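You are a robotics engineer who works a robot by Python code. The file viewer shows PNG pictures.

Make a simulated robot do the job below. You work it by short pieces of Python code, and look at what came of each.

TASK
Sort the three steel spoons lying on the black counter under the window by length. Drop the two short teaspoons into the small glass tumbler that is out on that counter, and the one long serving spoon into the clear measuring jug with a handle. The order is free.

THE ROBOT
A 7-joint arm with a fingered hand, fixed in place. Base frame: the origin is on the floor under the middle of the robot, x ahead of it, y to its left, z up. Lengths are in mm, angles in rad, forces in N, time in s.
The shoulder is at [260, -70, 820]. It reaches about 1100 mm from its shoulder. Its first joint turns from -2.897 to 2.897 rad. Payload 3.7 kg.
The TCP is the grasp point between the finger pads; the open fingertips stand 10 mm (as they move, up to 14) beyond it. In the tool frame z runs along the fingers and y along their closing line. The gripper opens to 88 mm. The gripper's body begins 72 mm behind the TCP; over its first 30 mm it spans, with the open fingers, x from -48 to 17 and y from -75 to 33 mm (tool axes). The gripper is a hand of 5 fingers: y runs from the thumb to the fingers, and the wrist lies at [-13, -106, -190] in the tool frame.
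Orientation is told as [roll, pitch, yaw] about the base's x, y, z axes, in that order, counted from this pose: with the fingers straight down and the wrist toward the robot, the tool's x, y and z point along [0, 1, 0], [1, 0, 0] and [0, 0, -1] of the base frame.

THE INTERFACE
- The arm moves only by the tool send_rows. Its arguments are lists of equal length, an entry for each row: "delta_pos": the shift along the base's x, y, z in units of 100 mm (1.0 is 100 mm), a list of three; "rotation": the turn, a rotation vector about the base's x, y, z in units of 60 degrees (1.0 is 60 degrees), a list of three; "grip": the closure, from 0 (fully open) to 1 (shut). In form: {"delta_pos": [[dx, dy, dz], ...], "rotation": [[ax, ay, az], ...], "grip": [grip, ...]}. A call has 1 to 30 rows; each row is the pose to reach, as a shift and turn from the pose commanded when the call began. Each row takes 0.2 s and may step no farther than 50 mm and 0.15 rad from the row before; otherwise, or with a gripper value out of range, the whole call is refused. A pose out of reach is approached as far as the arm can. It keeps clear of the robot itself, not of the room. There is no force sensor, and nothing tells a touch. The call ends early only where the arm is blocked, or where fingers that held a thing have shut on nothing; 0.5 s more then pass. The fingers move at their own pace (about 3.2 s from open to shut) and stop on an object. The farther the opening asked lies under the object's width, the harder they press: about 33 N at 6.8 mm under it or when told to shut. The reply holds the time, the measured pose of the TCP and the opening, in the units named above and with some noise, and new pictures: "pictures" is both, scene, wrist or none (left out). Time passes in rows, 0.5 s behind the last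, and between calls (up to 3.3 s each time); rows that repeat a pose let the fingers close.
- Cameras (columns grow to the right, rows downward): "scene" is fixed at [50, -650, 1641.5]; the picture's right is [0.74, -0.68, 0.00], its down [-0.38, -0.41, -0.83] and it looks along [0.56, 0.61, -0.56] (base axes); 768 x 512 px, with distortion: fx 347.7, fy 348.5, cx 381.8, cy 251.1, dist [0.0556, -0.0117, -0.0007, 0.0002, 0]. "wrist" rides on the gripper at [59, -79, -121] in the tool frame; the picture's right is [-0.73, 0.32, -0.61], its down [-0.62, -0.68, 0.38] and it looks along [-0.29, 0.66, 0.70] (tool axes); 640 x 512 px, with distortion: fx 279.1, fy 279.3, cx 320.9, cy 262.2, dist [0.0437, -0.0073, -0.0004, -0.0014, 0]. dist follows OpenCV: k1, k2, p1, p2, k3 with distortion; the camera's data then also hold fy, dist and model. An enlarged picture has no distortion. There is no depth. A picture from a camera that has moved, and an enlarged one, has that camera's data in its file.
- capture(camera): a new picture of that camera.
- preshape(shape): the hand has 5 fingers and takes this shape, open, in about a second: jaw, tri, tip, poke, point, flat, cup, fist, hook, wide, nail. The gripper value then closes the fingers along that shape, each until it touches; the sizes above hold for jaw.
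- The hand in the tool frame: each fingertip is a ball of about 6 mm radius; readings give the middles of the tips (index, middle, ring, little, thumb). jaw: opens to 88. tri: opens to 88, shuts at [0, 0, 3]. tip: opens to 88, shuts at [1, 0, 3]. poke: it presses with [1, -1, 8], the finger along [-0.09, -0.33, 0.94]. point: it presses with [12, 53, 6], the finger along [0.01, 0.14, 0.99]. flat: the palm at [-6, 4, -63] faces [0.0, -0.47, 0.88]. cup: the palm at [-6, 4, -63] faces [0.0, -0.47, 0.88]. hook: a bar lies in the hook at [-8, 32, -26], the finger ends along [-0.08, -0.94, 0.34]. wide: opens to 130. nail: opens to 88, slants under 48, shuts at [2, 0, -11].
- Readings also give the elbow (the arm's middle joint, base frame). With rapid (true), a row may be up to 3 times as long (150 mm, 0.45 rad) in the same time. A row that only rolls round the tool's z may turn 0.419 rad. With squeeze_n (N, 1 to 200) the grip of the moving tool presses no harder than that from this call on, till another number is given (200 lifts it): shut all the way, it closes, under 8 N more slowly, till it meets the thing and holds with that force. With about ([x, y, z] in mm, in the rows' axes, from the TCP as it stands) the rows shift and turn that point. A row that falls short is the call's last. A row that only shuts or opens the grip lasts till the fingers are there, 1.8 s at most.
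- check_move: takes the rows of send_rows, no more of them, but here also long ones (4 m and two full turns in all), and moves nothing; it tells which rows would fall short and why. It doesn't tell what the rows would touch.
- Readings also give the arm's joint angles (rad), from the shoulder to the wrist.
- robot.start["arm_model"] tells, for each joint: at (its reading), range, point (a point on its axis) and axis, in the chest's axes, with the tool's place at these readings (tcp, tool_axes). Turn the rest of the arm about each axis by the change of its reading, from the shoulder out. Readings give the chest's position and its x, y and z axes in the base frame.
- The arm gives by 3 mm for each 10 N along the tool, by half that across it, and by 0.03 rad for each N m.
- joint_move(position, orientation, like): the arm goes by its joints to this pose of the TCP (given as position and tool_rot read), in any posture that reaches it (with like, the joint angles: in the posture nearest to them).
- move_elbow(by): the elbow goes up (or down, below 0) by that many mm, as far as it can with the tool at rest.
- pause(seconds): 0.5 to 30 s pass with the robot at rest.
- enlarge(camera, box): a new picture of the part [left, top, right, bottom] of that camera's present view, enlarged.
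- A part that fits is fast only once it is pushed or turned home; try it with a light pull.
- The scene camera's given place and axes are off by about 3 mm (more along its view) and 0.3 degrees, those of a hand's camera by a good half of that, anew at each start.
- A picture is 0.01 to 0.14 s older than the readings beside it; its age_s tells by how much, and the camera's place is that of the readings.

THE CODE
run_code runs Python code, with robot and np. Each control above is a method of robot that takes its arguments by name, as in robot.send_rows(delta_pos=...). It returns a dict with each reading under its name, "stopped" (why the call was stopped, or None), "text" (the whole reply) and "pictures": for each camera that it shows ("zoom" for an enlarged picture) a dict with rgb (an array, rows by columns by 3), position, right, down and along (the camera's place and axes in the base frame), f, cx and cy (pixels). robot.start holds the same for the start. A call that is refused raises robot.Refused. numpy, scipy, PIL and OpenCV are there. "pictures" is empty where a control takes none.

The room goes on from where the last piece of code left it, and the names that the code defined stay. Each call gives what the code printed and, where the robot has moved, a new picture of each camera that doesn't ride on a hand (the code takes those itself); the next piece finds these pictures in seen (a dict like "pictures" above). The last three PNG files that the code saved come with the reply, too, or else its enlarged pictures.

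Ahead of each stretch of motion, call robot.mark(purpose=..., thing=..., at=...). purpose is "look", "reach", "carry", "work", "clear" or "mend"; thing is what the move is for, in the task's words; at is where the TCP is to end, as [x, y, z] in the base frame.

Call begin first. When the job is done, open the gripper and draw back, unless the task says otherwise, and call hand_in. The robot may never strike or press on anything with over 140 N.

Request:
begin()

```text
The code runs in /workdir/runs/start0.
t: 0.0
position: [499.3, 285.2, 1265.9]
tool_rot: [0.0, 0.0, 0.002]
finger_gap: 87.6
shape: jaw
fingertips: [[5.5, 49.3, 2.8], [-8.9, 50.3, 3.0], [-23.2, 49.7, 0.0], [-35.9, 47.4, -16.0], [0.8, -49.9, 1.1]]
joint angles: [-0.756, -0.126, 0.37, 1.368, -0.531, 1.581, 1.04]
elbow: [234.0, -72.0, 1287.5]
chest position: [260.6, 0.1, 819.3]
chest axes: [[1.0, -0.0002, -0.0008], [0.0002, 1.0, 0.0], [0.0008, 0.0, 1.0]]
at 0 s; pictures: scene
```

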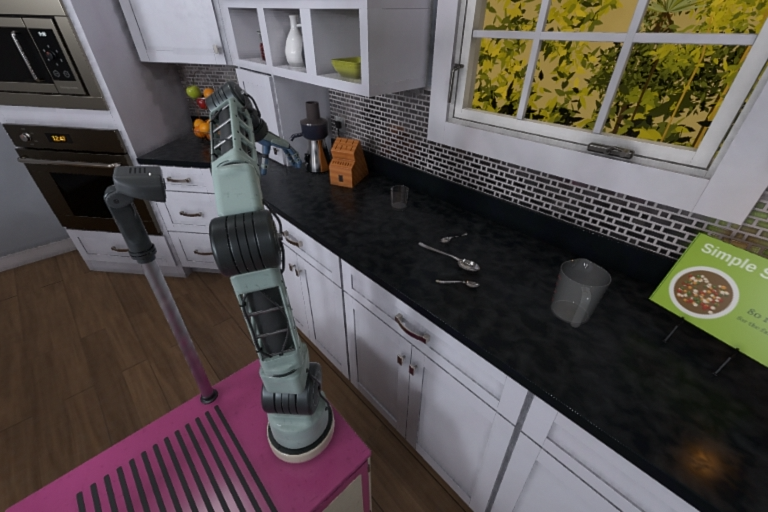

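```python
from PIL import Image
print(robot.start.keys())
print(robot.start['arm_model'])
print({k:(v if k!='rgb' else v.shape) for k,v in robot.start['pictures']['scene'].items()})
z1=robot.enlarge(camera='scene',box=[400,210,520,300])
print({k:(v if k!='rgb' else v.shape) for k,v in z1['pictures']['zoom'].items()})
z2=robot.enlarge(camera='scene',box=[340,160,460,240])
z3=robot.enlarge(camera='scene',box=[515,245,645,335])
```

```text
dict_keys(['stopped', 'text', 't', 'position', 'tool_rot', 'finger_gap', 'shape', 'fingertips', 'joint angles', 'elbow', 'chest position', 'chest axes', 'pictures', 'arm_model'])
{'at': [-0.7559, -0.12497, 0.37071, 1.36886, -0.53075, 1.58144, 1.04057], 'range': [[-2.86234, 2.86234], [-1.46608, 2.05949], [-2.56563, 2.56563], [0.03491, 2.56563], [-2.86234, 2.86234], [-2.00713, 2.00713], [-3.00197, 3.00197]], 'point': [[-0.5, -70.0, -159.5], [-0.6, -70.0, 0.5], [-13.4, -82.0, 139.4], [-25.5, -72.4, 468.1], [19.8, 30.8, 549.3], [131.5, 273.3, 637.4], [173.7, 273.3, 581.5]], 'axis': [[0.0008, 0.0, -1.0], [-0.686, 0.7276, -0.0005], [-0.0915, -0.0856, 0.9921], [-0.9009, 0.4317, -0.0458], [0.3974, 0.8626, 0.3131], [-0.6884, 0.5059, -0.5197], [0.6024, -0.0002, -0.7982]], 'slides': [False, False, False, False, False, False, False], 'tcp': [237.6, 285.9, 447.6], 'tool_axes': [[0.0003, 1.0, -0.0001], [1.0, -0.0003, 0.0008], [0.0008, -0.0001, -1.0]]}
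{'position': array([  50. , -650. , 1641.5]), 'right': array([ 0.736, -0.677,  0.   ]), 'down': array([-0.3795, -0.4125, -0.8281]), 'along': array([ 0.5607,  0.6095, -0.5605]), 'f': 347.7, 'cx': 381.8, 'cy': 251.1, 'fy': 348.5, 'dist': array([ 0.0556, -0.0117, -0.0007,  0.0002,  0.    ]), 'model': 'radial', 'age_s': 0.07, 'rgb': (512, 768, 3)}
{'position': array([  50. , -650. , 1641.5]), 'right': array([ 0.736, -0.677,  0.   ]), 'down': array([-0.3795, -0.4125, -0.8281]), 'along': array([ 0.5607,  0.6095, -0.5605]), 'f': 1985.2, 'cx': -59.2, 'cy': 233.7, 'age_s': 0.07, 'rgb': (512, 768, 3)}
at 0 s; pictures: 002_zoom.png, 003_zoom.png, 004_zoom.png
```

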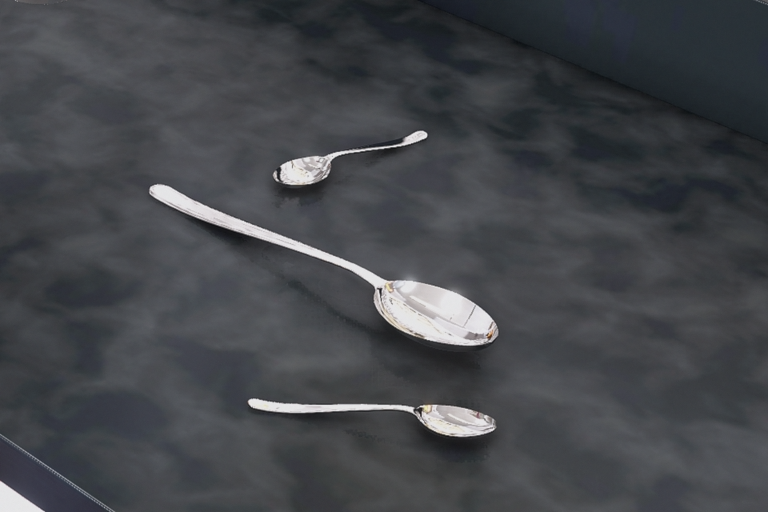

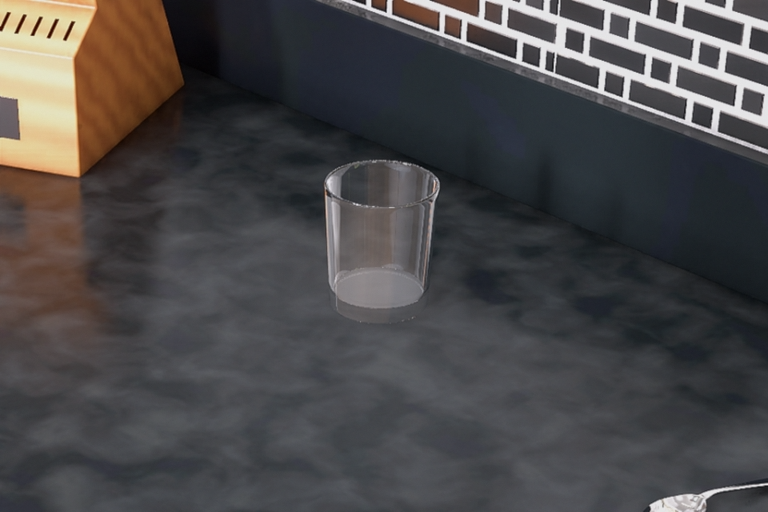

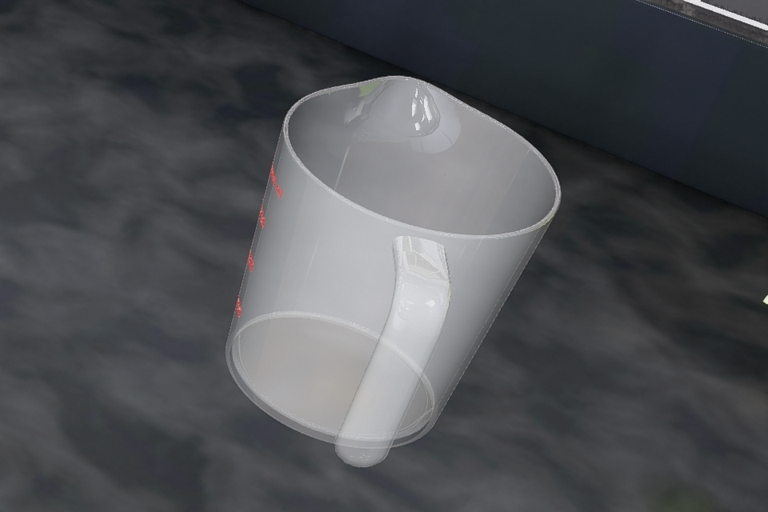

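```python
w0=robot.capture(camera='wrist')
P=w0['pictures']['wrist']
print({k:(v if k!='rgb' else v.shape) for k,v in P.items()})
Image.fromarray(P['rgb']).resize((1280,1024),Image.LANCZOS).save('w0.png')
Image.fromarray(robot.start['pictures']['scene']['rgb']).resize((1536,1024),Image.LANCZOS).save('s0.png')
```

```text
{'position': array([ 421.6,  344. , 1385.5]), 'right': array([ 0.3221, -0.726 ,  0.6076]), 'down': array([-0.6822, -0.623 , -0.3827]), 'along': array([ 0.6564, -0.2912, -0.696 ]), 'f': 279.1, 'cx': 320.9, 'cy': 262.2, 'fy': 279.3, 'dist': array([ 0.0437, -0.0073, -0.0004, -0.0014,  0.    ]), 'model': 'radial', 'age_s': 0.021, 'rgb': (512, 640, 3)}
at 0 s; pictures: w0.png, s0.png
```

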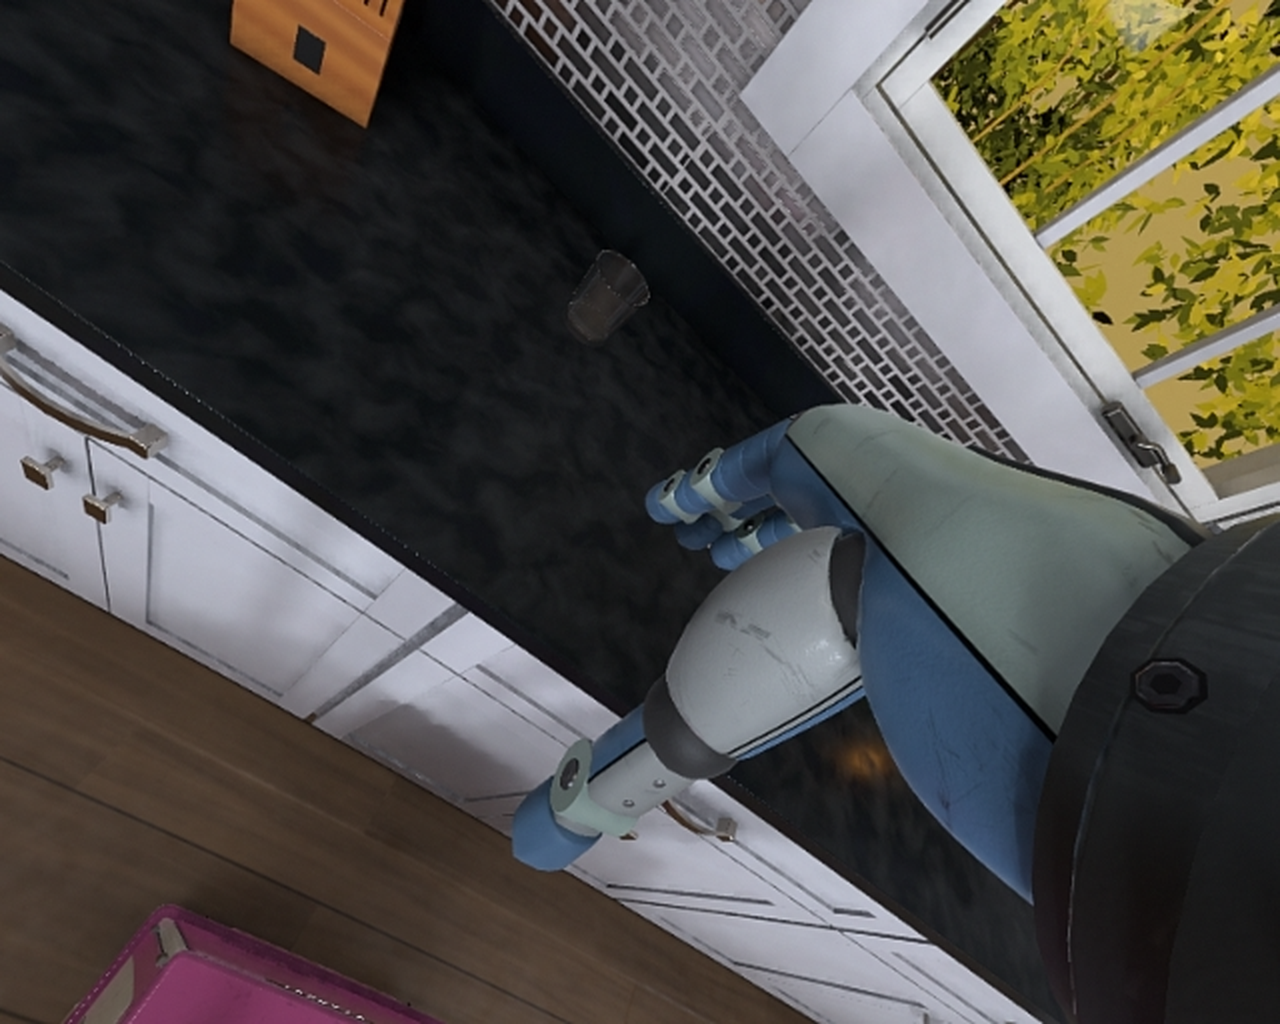

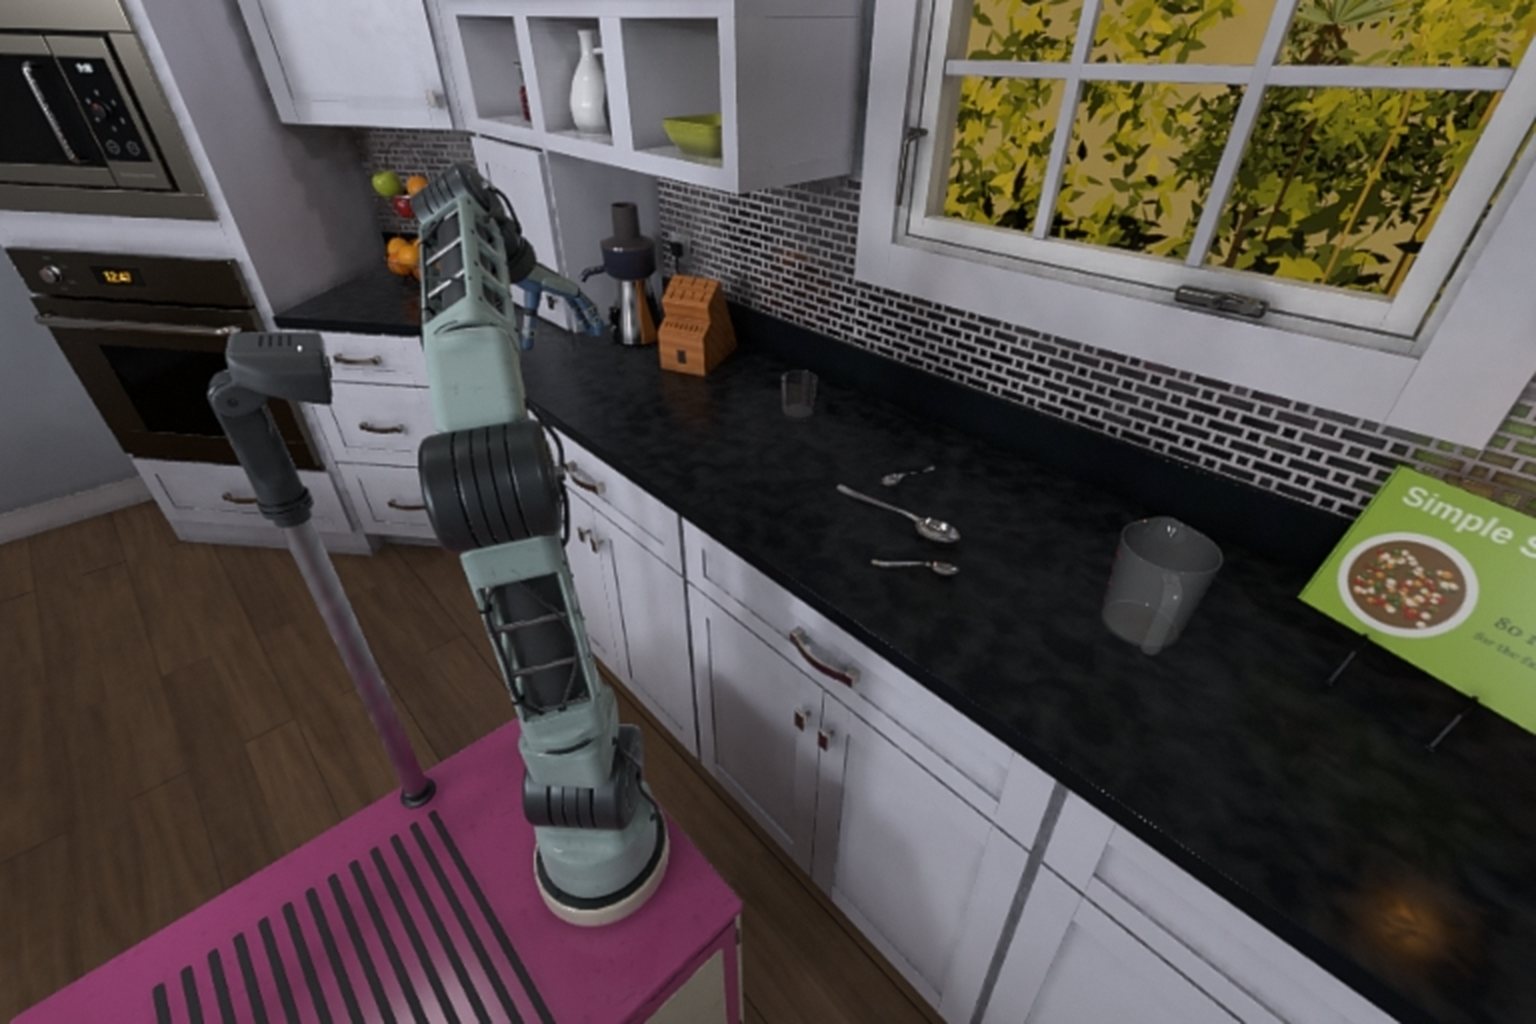

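```python
import cv2
from scipy.spatial.transform import Rotation as Rot
def ray(P,u,v):
    f=P['f'];fy=P.get('fy',f)
    if 'dist' in P and P['dist'] is not None:
        K=np.array([[f,0,P['cx']],[0,fy,P['cy']],[0,0,1.]])
        x,y=cv2.undistortPoints(np.array([[[u,v]]],float),K,np.array(P['dist'],float))[0,0]
    else: x,y=(u-P['cx'])/f,(v-P['cy'])/fy
    d=np.array(P['along'])+x*np.array(P['right'])+y*np.array(P['down'])
    return np.array(P['position'],float),d/np.linalg.norm(d)
def onz(P,u,v,z):
    o,d=ray(P,u,v);return o+d*(z-o[2])/d[2]
def proj(P,X):
    X=np.atleast_2d(X)-P['position']
    c=np.stack([X@P['right'],X@P['down'],X@P['along']],1)
    f=P['f'];fy=P.get('fy',f)
    K=np.array([[f,0,P['cx']],[0,fy,P['cy']],[0,0,1.]])
    return cv2.projectPoints(c,np.zeros(3),np.zeros(3),K,np.array(P.get('dist',np.zeros(5)),float))[0][:,0]
def tri(*rays):
    A=np.zeros((3,3));b=np.zeros(3)
    for o,d in rays:
        M=np.eye(3)-np.outer(d,d);A+=M;b+=M@o
    X=np.linalg.solve(A,b)
    return X,[round(float(np.linalg.norm(np.cross(X-o,d))),2) for o,d in rays]
np.set_printoptions(precision=2,suppress=True)
Z1=z1['pictures']['zoom'];Z2=z2['pictures']['zoom'];Z3=z3['pictures']['zoom']
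WZ1=robot.enlarge(camera='wrist',box=[255,108,355,188])['pictures']['zoom']
WZ2=robot.enlarge(camera='wrist',box=[110,0,210,80])['pictures']['zoom']
Z4=robot.enlarge(camera='scene',box=[300,130,420,210])['pictures']['zoom']
print(WZ1['rgb'].shape)
```

```text
(512, 640, 3)
at 0 s; pictures: 006_zoom.png, 007_zoom.png, 008_zoom.png
```

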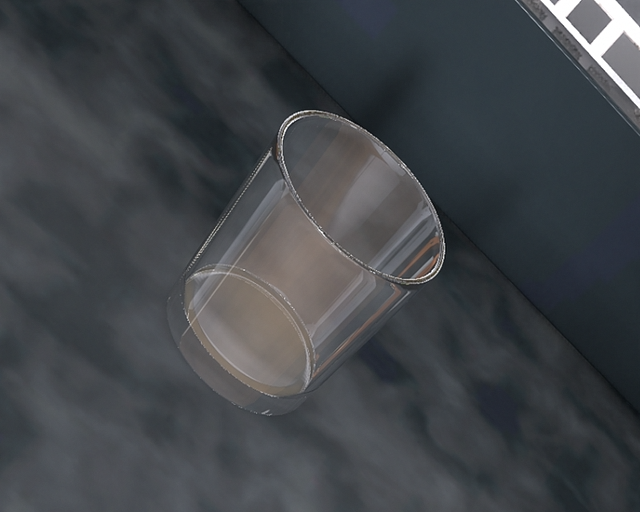

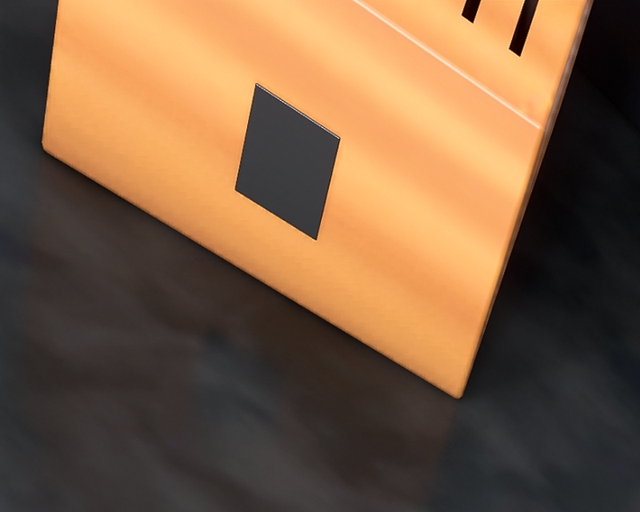

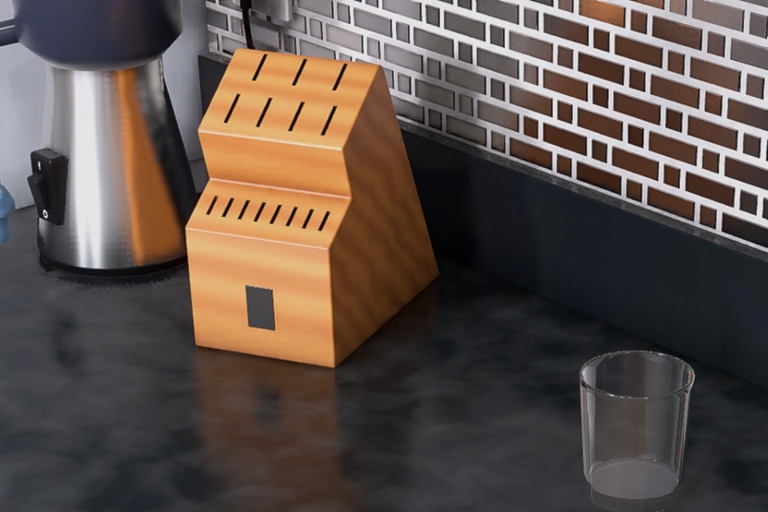

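```python
print(tri(ray(WZ2,460,399),ray(Z4,335,367)))
print(tri(ray(WZ2,43,149),ray(Z4,196,345)))
print('rim',tri(ray(WZ1,360,197),ray(Z2,382,184)))
print('inner bottom',tri(ray(WZ1,250,331),ray(Z2,378,288)))
for zc in (910,920):
  print(zc)
  for n,pts in dict(A=[(427,134),(328,158),(273,178)],L=[(150,189),(384,285),(497,337)],B=[(248,402),(415,410),(496,427)]).items():
    X=[onz(Z1,*p,zc+5) for p in pts];print(n,X,np.linalg.norm(X[0]-X[2]))
  print('jug',onz(Z3,331,381,zc))
```

```text
(array([1051.93,  658.97,  917.09]), [0.26, 0.26])
(array([997.02, 769.6 , 916.79]), [0.15, 0.15])
rim (array([1075.18,  348.07, 1005.58]), [0.38, 0.38])
inner bottom (array([1073.08,  346.86,  927.12]), [0.43, 0.43])
910
A [array([1114.06,    0.2 ,  915.  ]), array([1037.2 ,   27.41,  915.  ]), array([989.13,  36.64, 915.  ])] 130.13441585149846
L [array([917.21,  84.  , 915.  ]), array([942.93, -91.05, 915.  ]), array([ 949.31, -170.52,  915.  ])] 256.53629086629667
B [array([ 789.99, -108.88,  915.  ]), array([ 855.29, -178.89,  915.  ]), array([ 876.73, -219.4 ,  915.  ])] 140.49295529536235
jug [ 971.28 -464.74  910.  ]
920
A [array([1099.41,   -8.75,  925.  ]), array([1023.61,   18.09,  925.  ]), array([976.2 ,  27.19, 925.  ])] 128.34316442890398
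L [array([905.28,  73.89, 925.  ]), array([930.64, -98.74, 925.  ]), array([ 936.93, -177.12,  925.  ])] 253.0051650457006
B [array([ 779.81, -116.33,  925.  ]), array([ 844.21, -185.37,  925.  ]), array([ 865.35, -225.33,  925.  ])] 138.55912246266638
jug [ 958.69 -467.27  920.  ]
at 0 s; pictures: none, as the robot has not moved
```

```python
ZA=robot.enlarge(camera='scene',box=[430,222,478,254])['pictures']['zoom']
ZL=robot.enlarge(camera='scene',box=[412,231,487,281])['pictures']['zoom']
ZB=robot.enlarge(camera='scene',box=[430,266,484,302])['pictures']['zoom']
```

```text
at 0 s; pictures: 009_zoom.png, 010_zoom.png, 011_zoom.png
```

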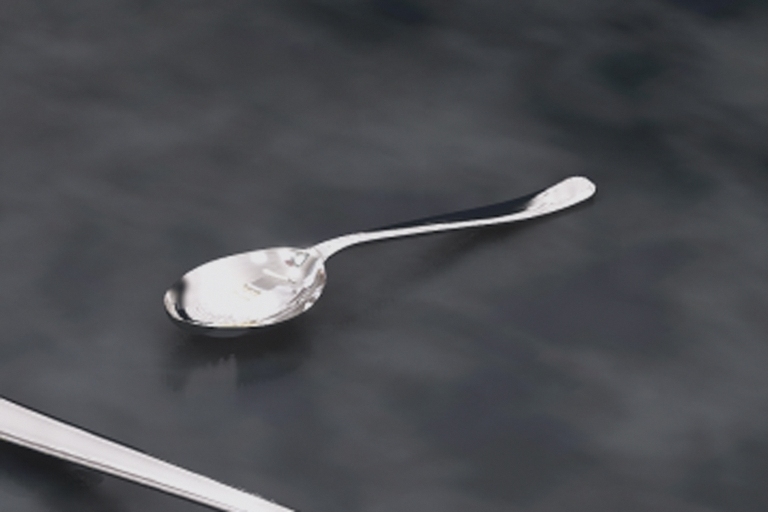

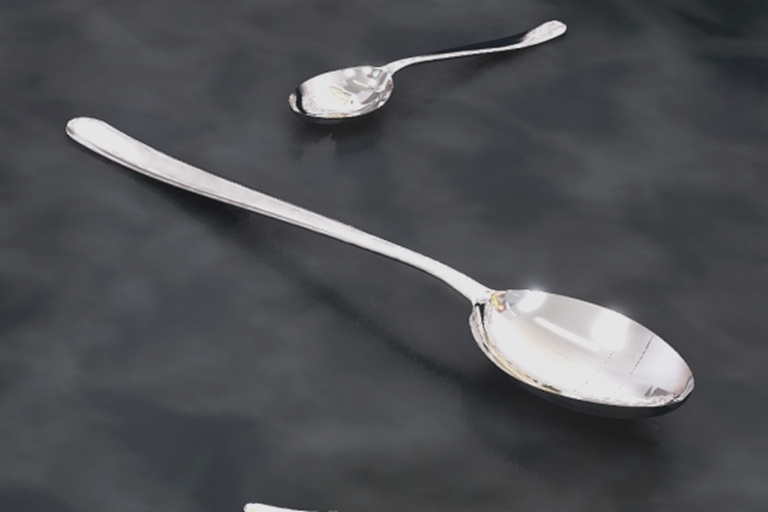

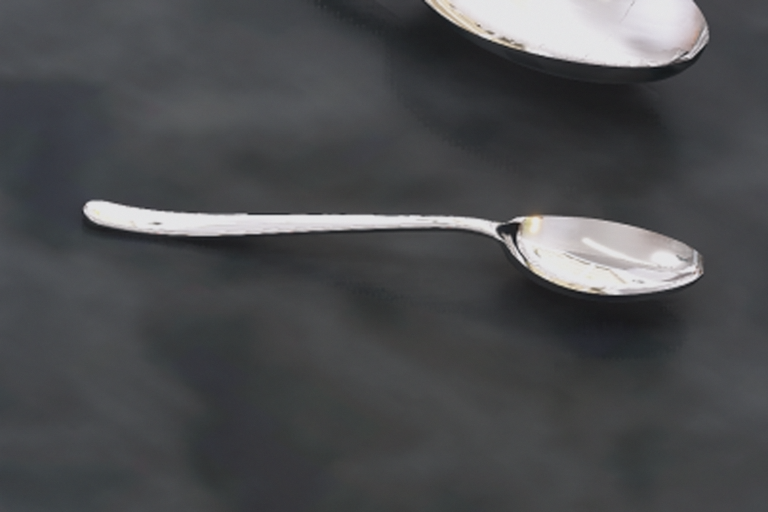

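```python
from scipy.optimize import least_squares
ZC=917.
def fitc(P,pts,z):
    X=np.array([onz(P,*p,z)[:2] for p in pts])
    r=least_squares(lambda c:np.linalg.norm(X-c[:2],axis=1)-c[2],[*X.mean(0),40])
    return r.x,np.abs(r.fun).max()
print('tumbler rim',fitc(Z2,[(324,184),(440,185),(382,160),(382,208)],1005.6),fitc(WZ1,[(276,148),(308,111),(445,250),(412,284),(385,146),(325,237)],1005.6))
print('tumbler inner bottom',fitc(WZ1,[(185,290),(215,265),(315,365),(285,397),(275,289),(220,364)],927))
print('jug base',fitc(Z3,[(226,355),(240,388),(280,422),(335,443),(400,446),(430,430)],ZC))
for z in (1050,1060,1070,1080):
    print('jug rim',z,fitc(Z3,[(284,128),(300,165),(350,203),(420,229),(480,238),(540,225),(561,192),(545,155),(510,127),(305,96)],z))
ims=[]
for P in (ZA,ZL,ZB):
    g=cv2.GaussianBlur(P['rgb'].astype(float).mean(2),(0,0),1.5)
    lo,hi=np.percentile(g,[0.5,85])
    ims.append(np.clip((g-lo)/(hi-lo)*255,0,255).astype(np.uint8))
Image.fromarray(np.vstack(ims)).save('refl.png')
print(ZA['f'],ZL['f'],ZB['f'])
```

```text
tumbler rim (array([1076.45,  349.22,   40.12]), np.float64(0.07888501573965101)) (array([1076.16,  347.12,   39.7 ]), np.float64(0.6039760005544039))
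tumbler inner bottom (array([1074.2 ,  346.52,   32.32]), np.float64(0.8571910868610857))
jug base (array([ 964.7 , -465.1 ,   50.03]), np.float64(0.4444607607072726))
jug rim 1050 (array([ 980.76, -461.72,   60.7 ]), np.float64(0.5724673274237162))
jug rim 1060 (array([ 965.03, -464.9 ,   59.67]), np.float64(0.5627890970687517))
jug rim 1070 (array([ 949.29, -468.08,   58.65]), np.float64(0.5531108668810845))
jug rim 1080 (array([ 933.56, -471.27,   57.62]), np.float64(0.5434326363691753))
5553.6 3571.4 4958.6
at 0 s; pictures: refl.png
```

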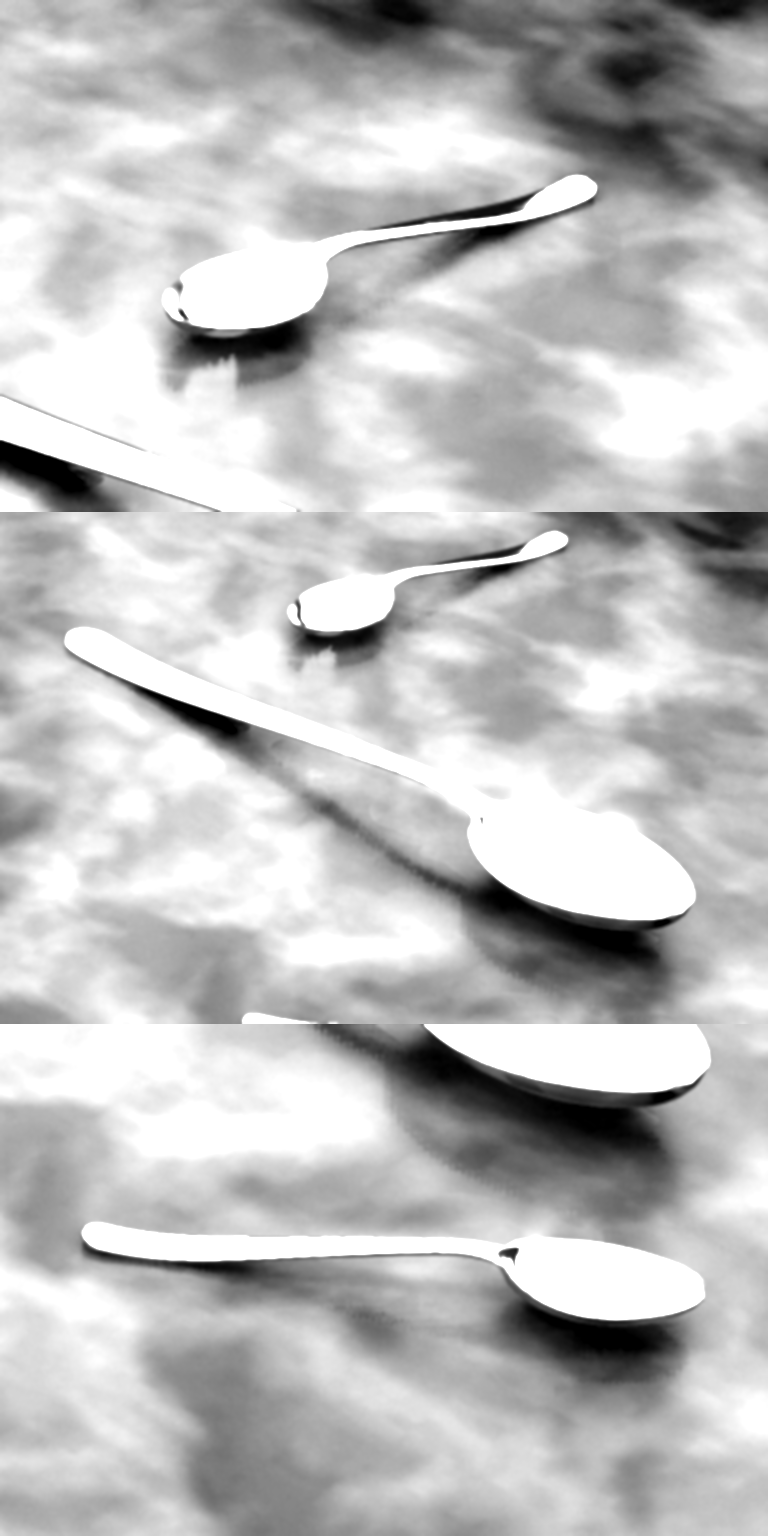

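```python
def prof(P,cl,rf):
    cl=np.array(cl,float)
    for r in rf:
        o,d=ray(P,*r);o=o.copy();d=d.copy();o[2]=2*ZC-o[2];d[2]*=-1
        best=min(((tri((o,d),ray(P,u,np.interp(u,cl[:,0],cl[:,1]))),u) for u in np.arange(cl[0,0],cl[-1,0])),key=lambda t:t[0][1][0])
        print(r,best)
prof(ZL,[(150,162),(200,180),(250,199),(300,217),(350,235),(400,254),(440,272),(480,294)],[(250,245),(325,295),(390,345),(450,373)])
prof(ZA,[(320,252),(350,239),(400,230),(450,221),(500,212)],[(350,313),(400,287),(450,256)])
prof(ZB,[(200,225),(300,223),(400,221),(450,223),(500,231)],[(280,260),(360,289),(440,313)])
for h in (5,9,13):
  print(h,'A',onz(ZA,594,184,ZC+h),onz(ZA,166,305,ZC+h),'B',onz(ZB,83,209,ZC+h),onz(ZB,704,266,ZC+h),'L',onz(ZL,68,124,ZC+h),onz(ZL,688,393,ZC+h+8))
AM=robot.start['arm_model'];CH=np.array([260.,0,820.])
q0=np.array(AM['at']);PT=np.array(AM['point']);AX=np.array(AM['axis']);AX/=np.linalg.norm(AX,axis=1)[:,None];RG=np.array(AM['range'])
def fk(q):
    R=np.eye(3);t=np.zeros(3);pts=[]
    for i in range(7):
        pts.append(R@PT[i]+t+CH)
        Ri=Rot.from_rotvec(AX[i]*(q[i]-q0[i])).as_matrix()
        t=R@(PT[i]-Ri@PT[i])+t;R=R@Ri
    return R@np.array(AM['tcp'])+t+CH,R@np.array(AM['tool_axes']).T,np.array(pts)
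R0=np.array([[0,1,0],[1,0,0],[0,0,-1.]]).T
def ori(yaw,tilt=0,lean=0):
    # tilt>0: tool +x goes down ; lean: about tool x
    return Rot.from_euler('z',yaw,degrees=True).as_matrix()@R0@Rot.from_euler('y',-tilt,degrees=True).as_matrix()@Rot.from_euler('x',lean,degrees=True).as_matrix()
def ik(p,R,qs,w=0.5):
    def f(q):
        pp,RR,_=fk(q);return np.r_[pp-p,300*Rot.from_matrix(RR@R.T).as_rotvec(),w*(q-qs)]
    r=least_squares(f,np.clip(qs,RG[:,0]+1e-3,RG[:,1]-1e-3),bounds=(RG[:,0],RG[:,1]))
    return r.x,round(float(np.linalg.norm(r.fun[:6])),1)
print(ori(0,60))
for n,p,R in [('A',[1035,10,927],ori(75)),('Adrop',[1075,348,1005],ori(75,60)),('B',[825,-170,927],ori(-143)),('B2',[825,-170,927],ori(37)),('L',[915,-50,930],ori(-175)),('L2',[915,-50,930],ori(5)),('Ldrop+',[965,-465,1060],ori(20,60)),('Ldrop-',[965,-465,1100],ori(-90,-60))]:
    for j7 in (-2,0,2.3):
        q,e=ik(np.array(p,float),R,np.array([0,0.7,0,1,0,0.8,j7]));print(n,q,e,fk(q)[2][3])
```

```text
(250, 245) ((array([915.71,  -6.88, 926.63]), [0.05, 0.05]), np.float64(255.0))
(325, 295) ((array([916.66, -41.08, 931.27]), [0.01, 0.01]), np.float64(333.0))
(390, 345) ((array([915.6 , -71.62, 936.28]), [0.04, 0.04]), np.float64(402.0))
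(450, 373) ((array([917.33, -96.39, 935.8 ]), [0.02, 0.02]), np.float64(463.0))
(350, 313) ((array([1032.89,   12.82,  927.96]), [0.01, 0.01]), np.float64(360.0))
(400, 287) ((array([1048.21,    9.66,  925.47]), [0.01, 0.01]), np.float64(408.0))
(450, 256) ((array([1064.51,    7.24,  922.22]), [0.02, 0.02]), np.float64(455.0))
(280, 260) ((array([ 812.42, -149.11,  922.42]), [0.02, 0.02]), np.float64(285.0))
(360, 289) ((array([ 822.37, -165.  ,  926.94]), [0.03, 0.03]), np.float64(370.0))
(440, 313) ((array([ 832.41, -180.64,  930.15]), [0.03, 0.03]), np.float64(455.0))
5 A [1104.32   -5.5   922.  ] [981.75  30.73 922.  ] B [ 782.79 -114.09  922.  ] [ 870.58 -222.67  922.  ] L [909.63  77.41 922.  ] [ 929.13 -180.03  930.  ]
9 A [1098.46   -9.08  926.  ] [976.57  26.94 926.  ] B [ 778.72 -117.07  926.  ] [ 866.02 -225.04  926.  ] L [904.86  73.37 926.  ] [ 924.19 -182.68  934.  ]
13 A [1092.59  -12.67  930.  ] [971.39  23.16 930.  ] B [ 774.65 -120.05  930.  ] [ 861.46 -227.42  930.  ] L [900.08  69.32 930.  ] [ 919.25 -185.32  938.  ]
[[ 0.    1.    0.  ]
 [ 0.5   0.   -0.87]
 [-0.87  0.   -0.5 ]]
A [ 0.13  0.75  0.2   0.98  0.51  1.28 -1.42] 0.0 [ 604.58 -106.06 1134.86]
A [ 0.3   0.8   0.59  0.98  0.21  1.22 -1.27] 0.0 [ 608.16 -153.68 1121.55]
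A [ 0.53  1.14  1.55  0.98  2.42 -1.34  2.31] 0.0 [ 647.15 -248.03 1013.43]
Adrop [-0.63  0.66 -0.22  1.15  0.29  0.19 -1.39] 0.0 [ 521.6   111.26 1163.53]
Adrop [-0.43  0.66  0.15  1.15 -0.61  0.21 -0.68] 0.0 [ 545.36   67.99 1164.68]
Adrop [-0.11  0.76  0.78  1.15  1.73 -0.44  2.9 ] 0.0 [ 597.36   -2.54 1137.52]
B [ 0.87  0.86  1.46  1.62 -0.86  2.01 -3.  ] 58.1 [ 520.62 -314.67 1122.46]
B [-0.58  0.63 -0.98  1.48 -0.04  1.64  2.11] 0.0 [ 522.91   60.34 1184.98]
B [-0.1   0.46 -0.2   1.48 -0.34  1.7   2.43] 0.0 [ 501.65  -54.64 1220.94]
B2 [ 0.23  0.2  -0.12  1.85  0.76  0.86 -1.44] 0.0 [ 386.81 -105.92 1269.67]
B2 [ 0.43  0.2   0.1   1.85  0.71  0.84 -1.4 ] 0.0 [ 381.38 -121.12 1269.7 ]
B2 [ 1.37  0.93  1.74  1.85 -0.82  0.9  -0.15] 0.0 [ 373.25 -423.47 1105.77]
L [ 0.15  0.73  0.41  1.06 -0.19  2.01 -3.  ] 16.3 [ 596.2  -103.52 1144.1 ]
L [-0.18  0.72 -0.25  1.04  0.08  2.01  3.  ] 13.5 [ 592.02  -20.29 1146.33]
L [-0.18  0.72 -0.25  1.04  0.08  2.01  3.  ] 13.5 [ 592.02  -20.29 1146.33]
L2 [-0.33  0.28 -0.4   1.76  0.37  0.51 -0.38] 0.0 [ 420.61  -32.72 1258.56]
L2 [ 0.06  0.26  0.07  1.76  0.07  0.48 -0.14] 0.0 [ 419.39  -76.89 1260.53]
L2 [ 0.59  0.33  0.73  1.76 -0.39  0.51  0.24] 0.0 [ 423.61 -146.28 1252.35]
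Ldrop+ [ 0.29  0.39 -0.26  1.47  0.41  0.14 -1.56] 0.0 [ 460.78 -140.94 1237.26]
Ldrop+ [ 0.55  0.38  0.11  1.47 -0.48  0.15 -0.78] 0.0 [ 441.38 -177.49 1238.36]
Ldrop+ [ 0.89  0.43  0.6   1.47  1.99 -0.27  2.89] 0.0 [ 419.16 -230.84 1230.23]
Ldrop- [-0.28  0.61 -1.23  1.48 -1.93 -0.38 -2.61] 0.0 [ 537.49  -32.32 1195.36]
Ldrop- [-0.07  0.44 -0.82  1.48  0.53  0.21  1.02] 0.0 [ 486.1   -83.82 1230.  ]
Ldrop- [ 0.25  0.36 -0.33  1.48 -0.48  0.2   1.87] 0.0 [ 449.98 -133.72 1243.46]
at 0 s; pictures: none, as the robot has not moved
```

```python
from scipy.spatial.transform import Slerp, RotationSpline
from scipy.interpolate import PchipInterpolator
def meas(n=8):
    rs=[robot.capture(camera='wrist') for _ in range(n)]
    return rs
print([ (r.get('position'),r.get('tool_rot')) for r in meas(3)])
cmd=dict(p=np.array(robot.start['position'],float),R=R0.copy(),g=0.)
def Rmeas(r): return Rot.from_euler('xyz',r['tool_rot']).as_matrix()@R0
def plan(wps,vmax=42.,wmax=0.135,ease=3,nmin=2):
    # wps: list of (p,R,g); smooth path through them
    ps=np.array([cmd['p']]+[w[0] for w in wps],float);Rs=Rot.from_matrix([cmd['R']]+[w[1] for w in wps]);gs=[cmd['g']]+[w[2] for w in wps]
    seg=[max(np.linalg.norm(ps[i+1]-ps[i])/vmax,(Rs[i+1]*Rs[i].inv()).magnitude()/wmax,0.05) for i in range(len(wps))]
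    s=np.r_[0,np.cumsum(seg)];fp=PchipInterpolator(s,ps);fr=Slerp(s,Rs)
    u=np.linspace(0,s[-1],600);pp=fp(u);rr=fr(u)
    c=np.r_[0,np.cumsum(np.maximum(np.linalg.norm(np.diff(pp,axis=0),axis=1)/vmax,(rr[1:]*rr[:-1].inv()).magnitude()/wmax)+1e-9)]
    n=nmin
    while True:
        v=np.array([min(1,(i+1)/ease,(n-i)/ease) for i in range(n)])
        if v.sum()>=c[-1]:break
        n+=1
    uu=np.clip(np.interp(np.cumsum(v)/v.sum()*c[-1],c,u),0,s[-1])
    return [(fp(x),fr(x).as_matrix(),float(np.interp(x,s,gs))) for x in uu]
def torows(poses):
    return dict(delta_pos=[((np.array(p)-cmd['p'])/100).tolist() for p,R,g in poses],rotation=[(Rot.from_matrix(R@cmd['R'].T).as_rotvec()/(np.pi/3)).tolist() for p,R,g in poses],grip=[float(g) for p,R,g in poses])
def run(poses,**kw):
    for i in range(0,len(poses),30):
        ch=poses[i:i+30]
        r=robot.send_rows(**torows(ch),**kw)
        print(r['text'])
        cmd.update(p=np.array(ch[-1][0],float),R=ch[-1][1],g=ch[-1][2])
        print('err',np.array(r['position'])-cmd['p'],np.degrees(Rot.from_matrix(Rmeas(r)@cmd['R'].T).as_rotvec()))
        if r['stopped']: print('STOPPED',r['stopped']);break
    return r
ps=plan([([1038,11,985],ori(76),0.7)])
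print(len(ps));print(robot.check_move(**torows(ps))['text'])
```

```text
[(None, None), (None, None), (None, None)]
18
every row is in reach
fingertips at the last pose, as now bent (base frame): [[1044.0, 61.0, 984.0], [1058.0, 58.0, 983.0], [1072.0, 55.0, 986.0], [1084.0, 50.0, 1002.0], [1025.0, -37.0, 985.0]]
at 0 s; pictures: scene
```

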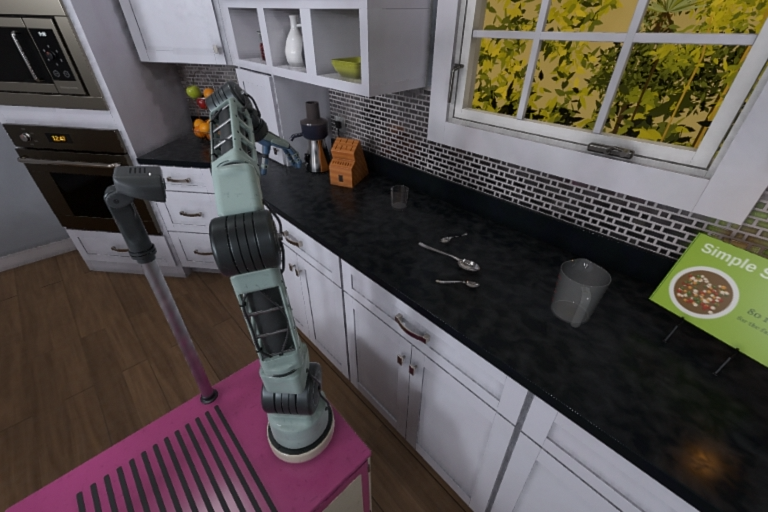

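```python
robot.mark(purpose='reach',thing='first teaspoon',at=[1038,11,928])
r=robot.preshape(shape='tri');print(r['text'])
r=run(plan([([1038,11,980],ori(76),0.7)]),pictures='wrist')
W1=r['pictures']['wrist'];r1=r
Image.fromarray(W1['rgb']).resize((1280,1024),Image.LANCZOS).save('w.png')
```

```text
t: 0.9
position: [499.0, 286.5, 1266.0]
tool_rot: [0.0, 0.002, 0.002]
finger_gap: 86.4
shape: tri
fingertips: [[7.2, 48.8, 1.6], [-7.4, 49.9, 3.3], [-21.4, -6.6, -42.9], [-31.8, -6.3, -47.3], [0.8, -49.9, 1.1]]
joint angles: [-0.756, -0.126, 0.372, 1.368, -0.531, 1.583, 1.04]
elbow: [234.0, -72.0, 1287.5]
chest position: [260.6, 0.1, 819.3]
chest axes: [[1.0, 0.0, -0.0008], [0.0, 1.0, 0.0], [0.0008, 0.0, 1.0]]
t: 5.8
position: [1035.7, 14.3, 982.2]
tool_rot: [-0.002, 0.0, 1.326]
finger_gap: 25.8
shape: tri
fingertips: [[6.9, 19.4, 2.7], [-7.7, 18.9, 2.9], [-21.2, -5.3, -47.3], [-30.6, -7.5, -51.8], [0.0, -18.8, 2.8]]
joint angles: [-0.066, 0.749, -0.229, 0.84, 0.796, 1.48, -1.461]
elbow: [607.3, -56.0, 1132.3]
joints allow a turn about the tool's z of: [2.967, -0.349]
chest position: [261.2, 0.8, 820.3]
chest axes: [[1.0, 0.0, -0.0014], [0.0, 1.0, 0.0003], [0.0014, -0.0003, 1.0]]
err [-2.3  3.3  2.2] [-0.03 -0.11 -0.03]
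at 6 s; pictures: scene, w.png
```

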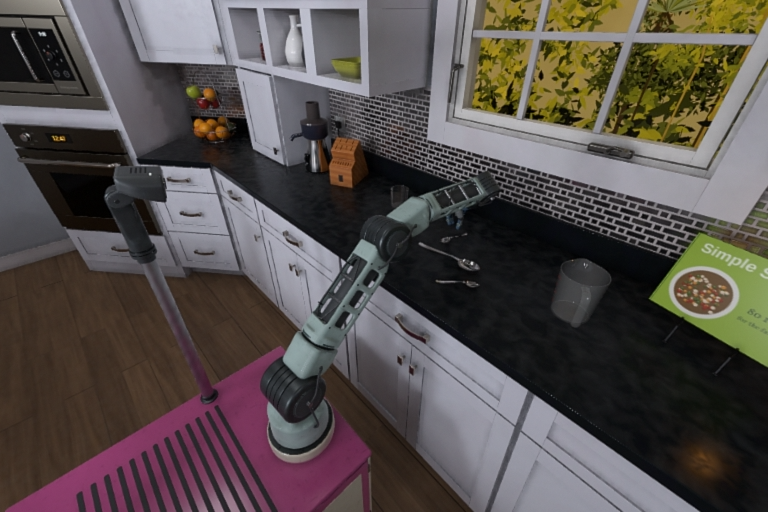

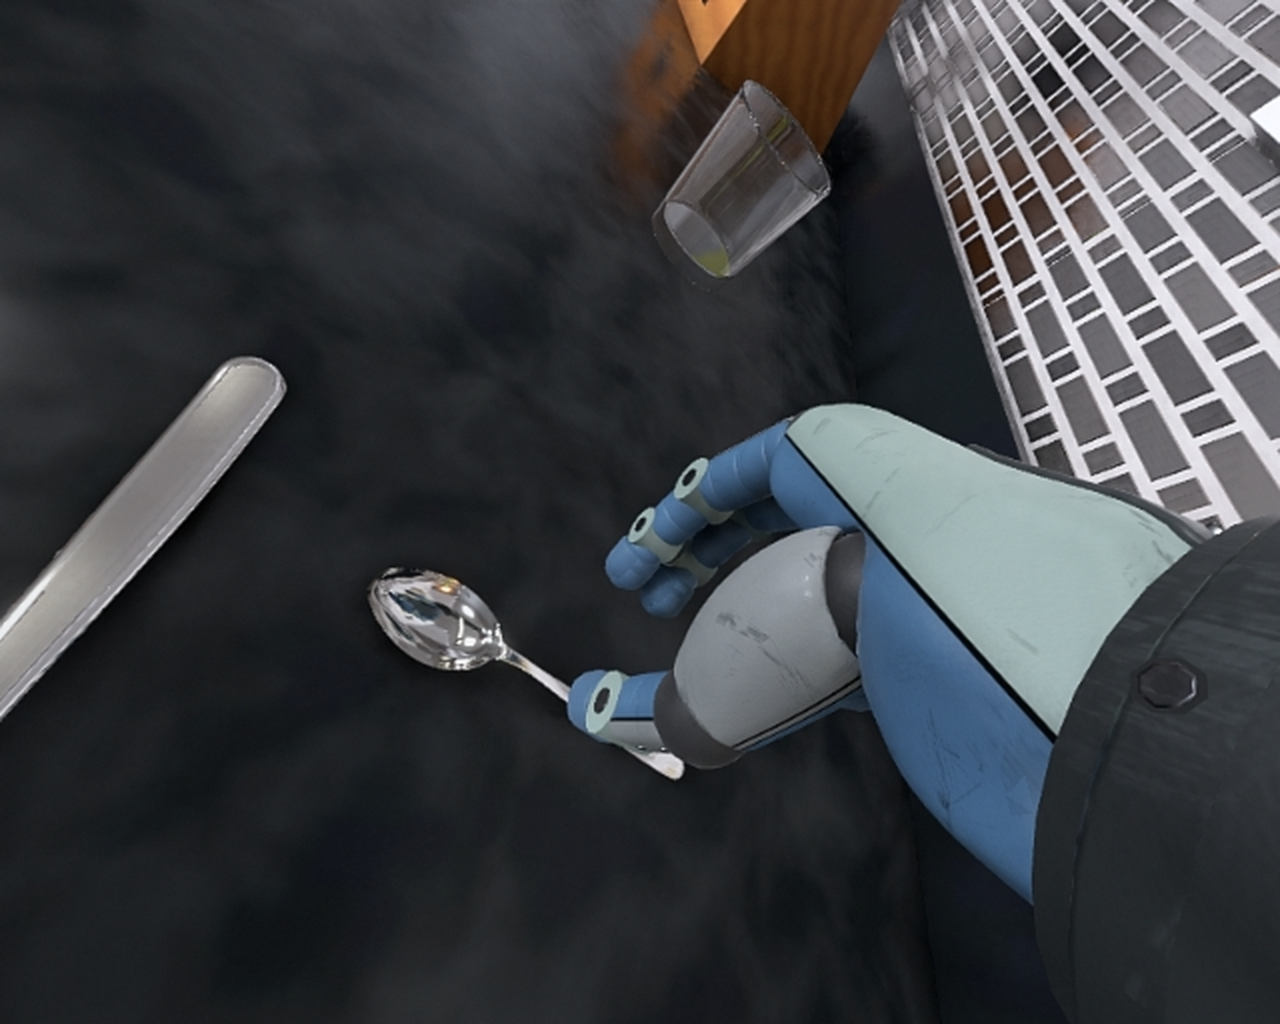

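```python
def zoom(cam,box): return robot.enlarge(camera=cam,box=box)['pictures']['zoom']
def tips(r): return np.array(r['position'])+np.array(r['fingertips'])@Rmeas(r).T
def draw(P,pts,name,rad=None):
    im=np.ascontiguousarray(P['rgb']).copy()
    for X,uv in zip(np.atleast_2d(pts),proj(P,np.array(pts,float))):
        rr=2 if rad is None else rad*P['f']/((X-P['position'])@P['along'])
        cv2.circle(im,(int(round(uv[0]*16)),int(round(uv[1]*16))),int(rr*16),(255,0,0),1,cv2.LINE_AA,4)
    Image.fromarray(im).save(name)
WA=zoom('wrist',[170,250,360,402]);print(WA['position'],W1['position'])
draw(WA,tips(r1)[[0,1,4]],'a.png',6)
SA=zoom('scene',[425,200,497,248]);draw(SA,tips(r1)[[0,1,4]],'b.png',6)
WL=zoom('wrist',[0,165,220,365]);Image.fromarray(WL['rgb']).save('c.png')
```

```text
[ 958.7  -48.3 1103.1] [ 958.7  -48.3 1103.1]
at 6 s; pictures: a.png, b.png, c.png
```

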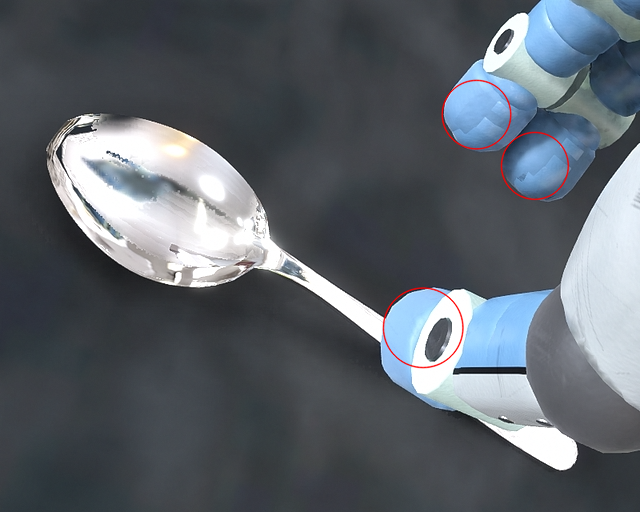

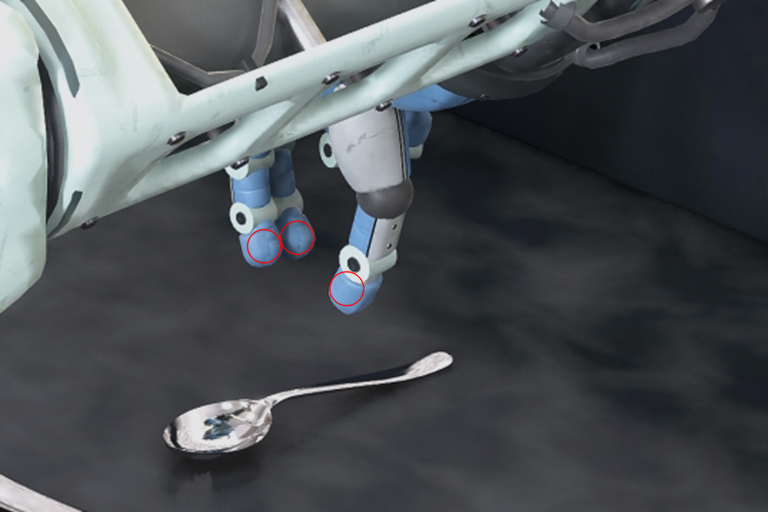

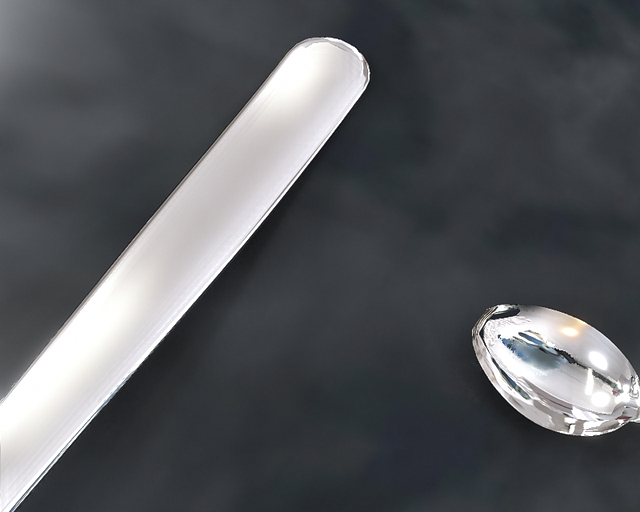

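```python
bt=tri(ray(WA,60,127),ray(ZA,166,306));print('bowl tip',bt)
nk=tri(ray(WA,268,252),ray(ZA,318,254));print('neck',nk)
ht=tri(ray(WA,573,464),ray(ZA,593,183));print('handle tip',ht)
print('L tip',tri(ray(WL,348,43),ray(ZL,70,121)))
cl=np.array([(320,252),(350,239),(400,230),(450,221),(500,212)],float)
for p in [(295,269),(320,286),(350,307),(380,329),(510,428)]:
    print(p,min(((tri(ray(WA,*p),ray(ZA,u,np.interp(u,cl[:,0],cl[:,1]))),u) for u in np.arange(320,520)),key=lambda t:t[0][1][0]))
print('width',np.linalg.norm(onz(WA,356,299,926)-onz(WA,345,314,926)),np.linalg.norm(onz(WA,222,160,926)-onz(WA,135,272,926)))
```

```text
bowl tip (array([978.76,  27.94, 924.03]), [0.49, 0.49])
neck (array([1024.97,   19.22,  923.64]), [0.28, 0.28])
handle tip (array([1116.55,    1.32,  914.59]), [0.95, 0.95])
L tip (array([921.48,  87.04, 914.08]), [0.52, 0.52])
(295, 269) ((array([1031.23,   18.  ,  924.15]), [0.03, 0.03]), np.int64(337))
(320, 286) ((array([1037.49,   16.46,  924.27]), [0.02, 0.02]), np.int64(358))
(350, 307) ((array([1046.04,   15.15,  922.58]), [0.06, 0.06]), np.int64(383))
(380, 329) ((array([1054.92,   13.32,  921.18]), [0.05, 0.05]), np.int64(411))
(510, 428) ((array([1096.87,    6.72,  912.01]), [2.9, 2.9]), np.int64(519))
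width 4.0896061146903415 27.975675826037513
at 6 s; pictures: none, as the robot has not moved
```

```python
W0=w0['pictures']['wrist']
def ortho(P,x0,x1,y0,y1,z,res=1.):
    xs=np.arange(x0,x1,res);ys=np.arange(y0,y1,res)
    XX,YY=np.meshgrid(xs,ys);uv=proj(P,np.c_[XX.ravel(),YY.ravel(),np.full(XX.size,z)]).astype(np.float32).reshape(*XX.shape,2)
    return cv2.remap(P['rgb'],uv[...,0],uv[...,1],cv2.INTER_LINEAR)
WB=zoom('wrist',[100,60,440,332]);WC=zoom('wrist',[40,240,380,512]);WK=zoom('wrist',[300,0,440,150])
ims=[]
for Q in (Z1,Z2,WB,WC,W0):
    o=ortho(Q,780,1250,-150,450,914.).astype(float).mean(2);m=o>0
    lo,hi=np.percentile(o[m],[2,80]);ims.append(np.clip((o-lo)/(hi-lo)*200,0,255).astype(np.uint8))
Image.fromarray(np.vstack([np.hstack(ims[:3]),np.hstack([ims[3],ims[4],ims[4]*0])])).save('a.png')
Image.fromarray(WK['rgb']).save('b.png')
```

```text
at 6 s; pictures: a.png, b.png
```

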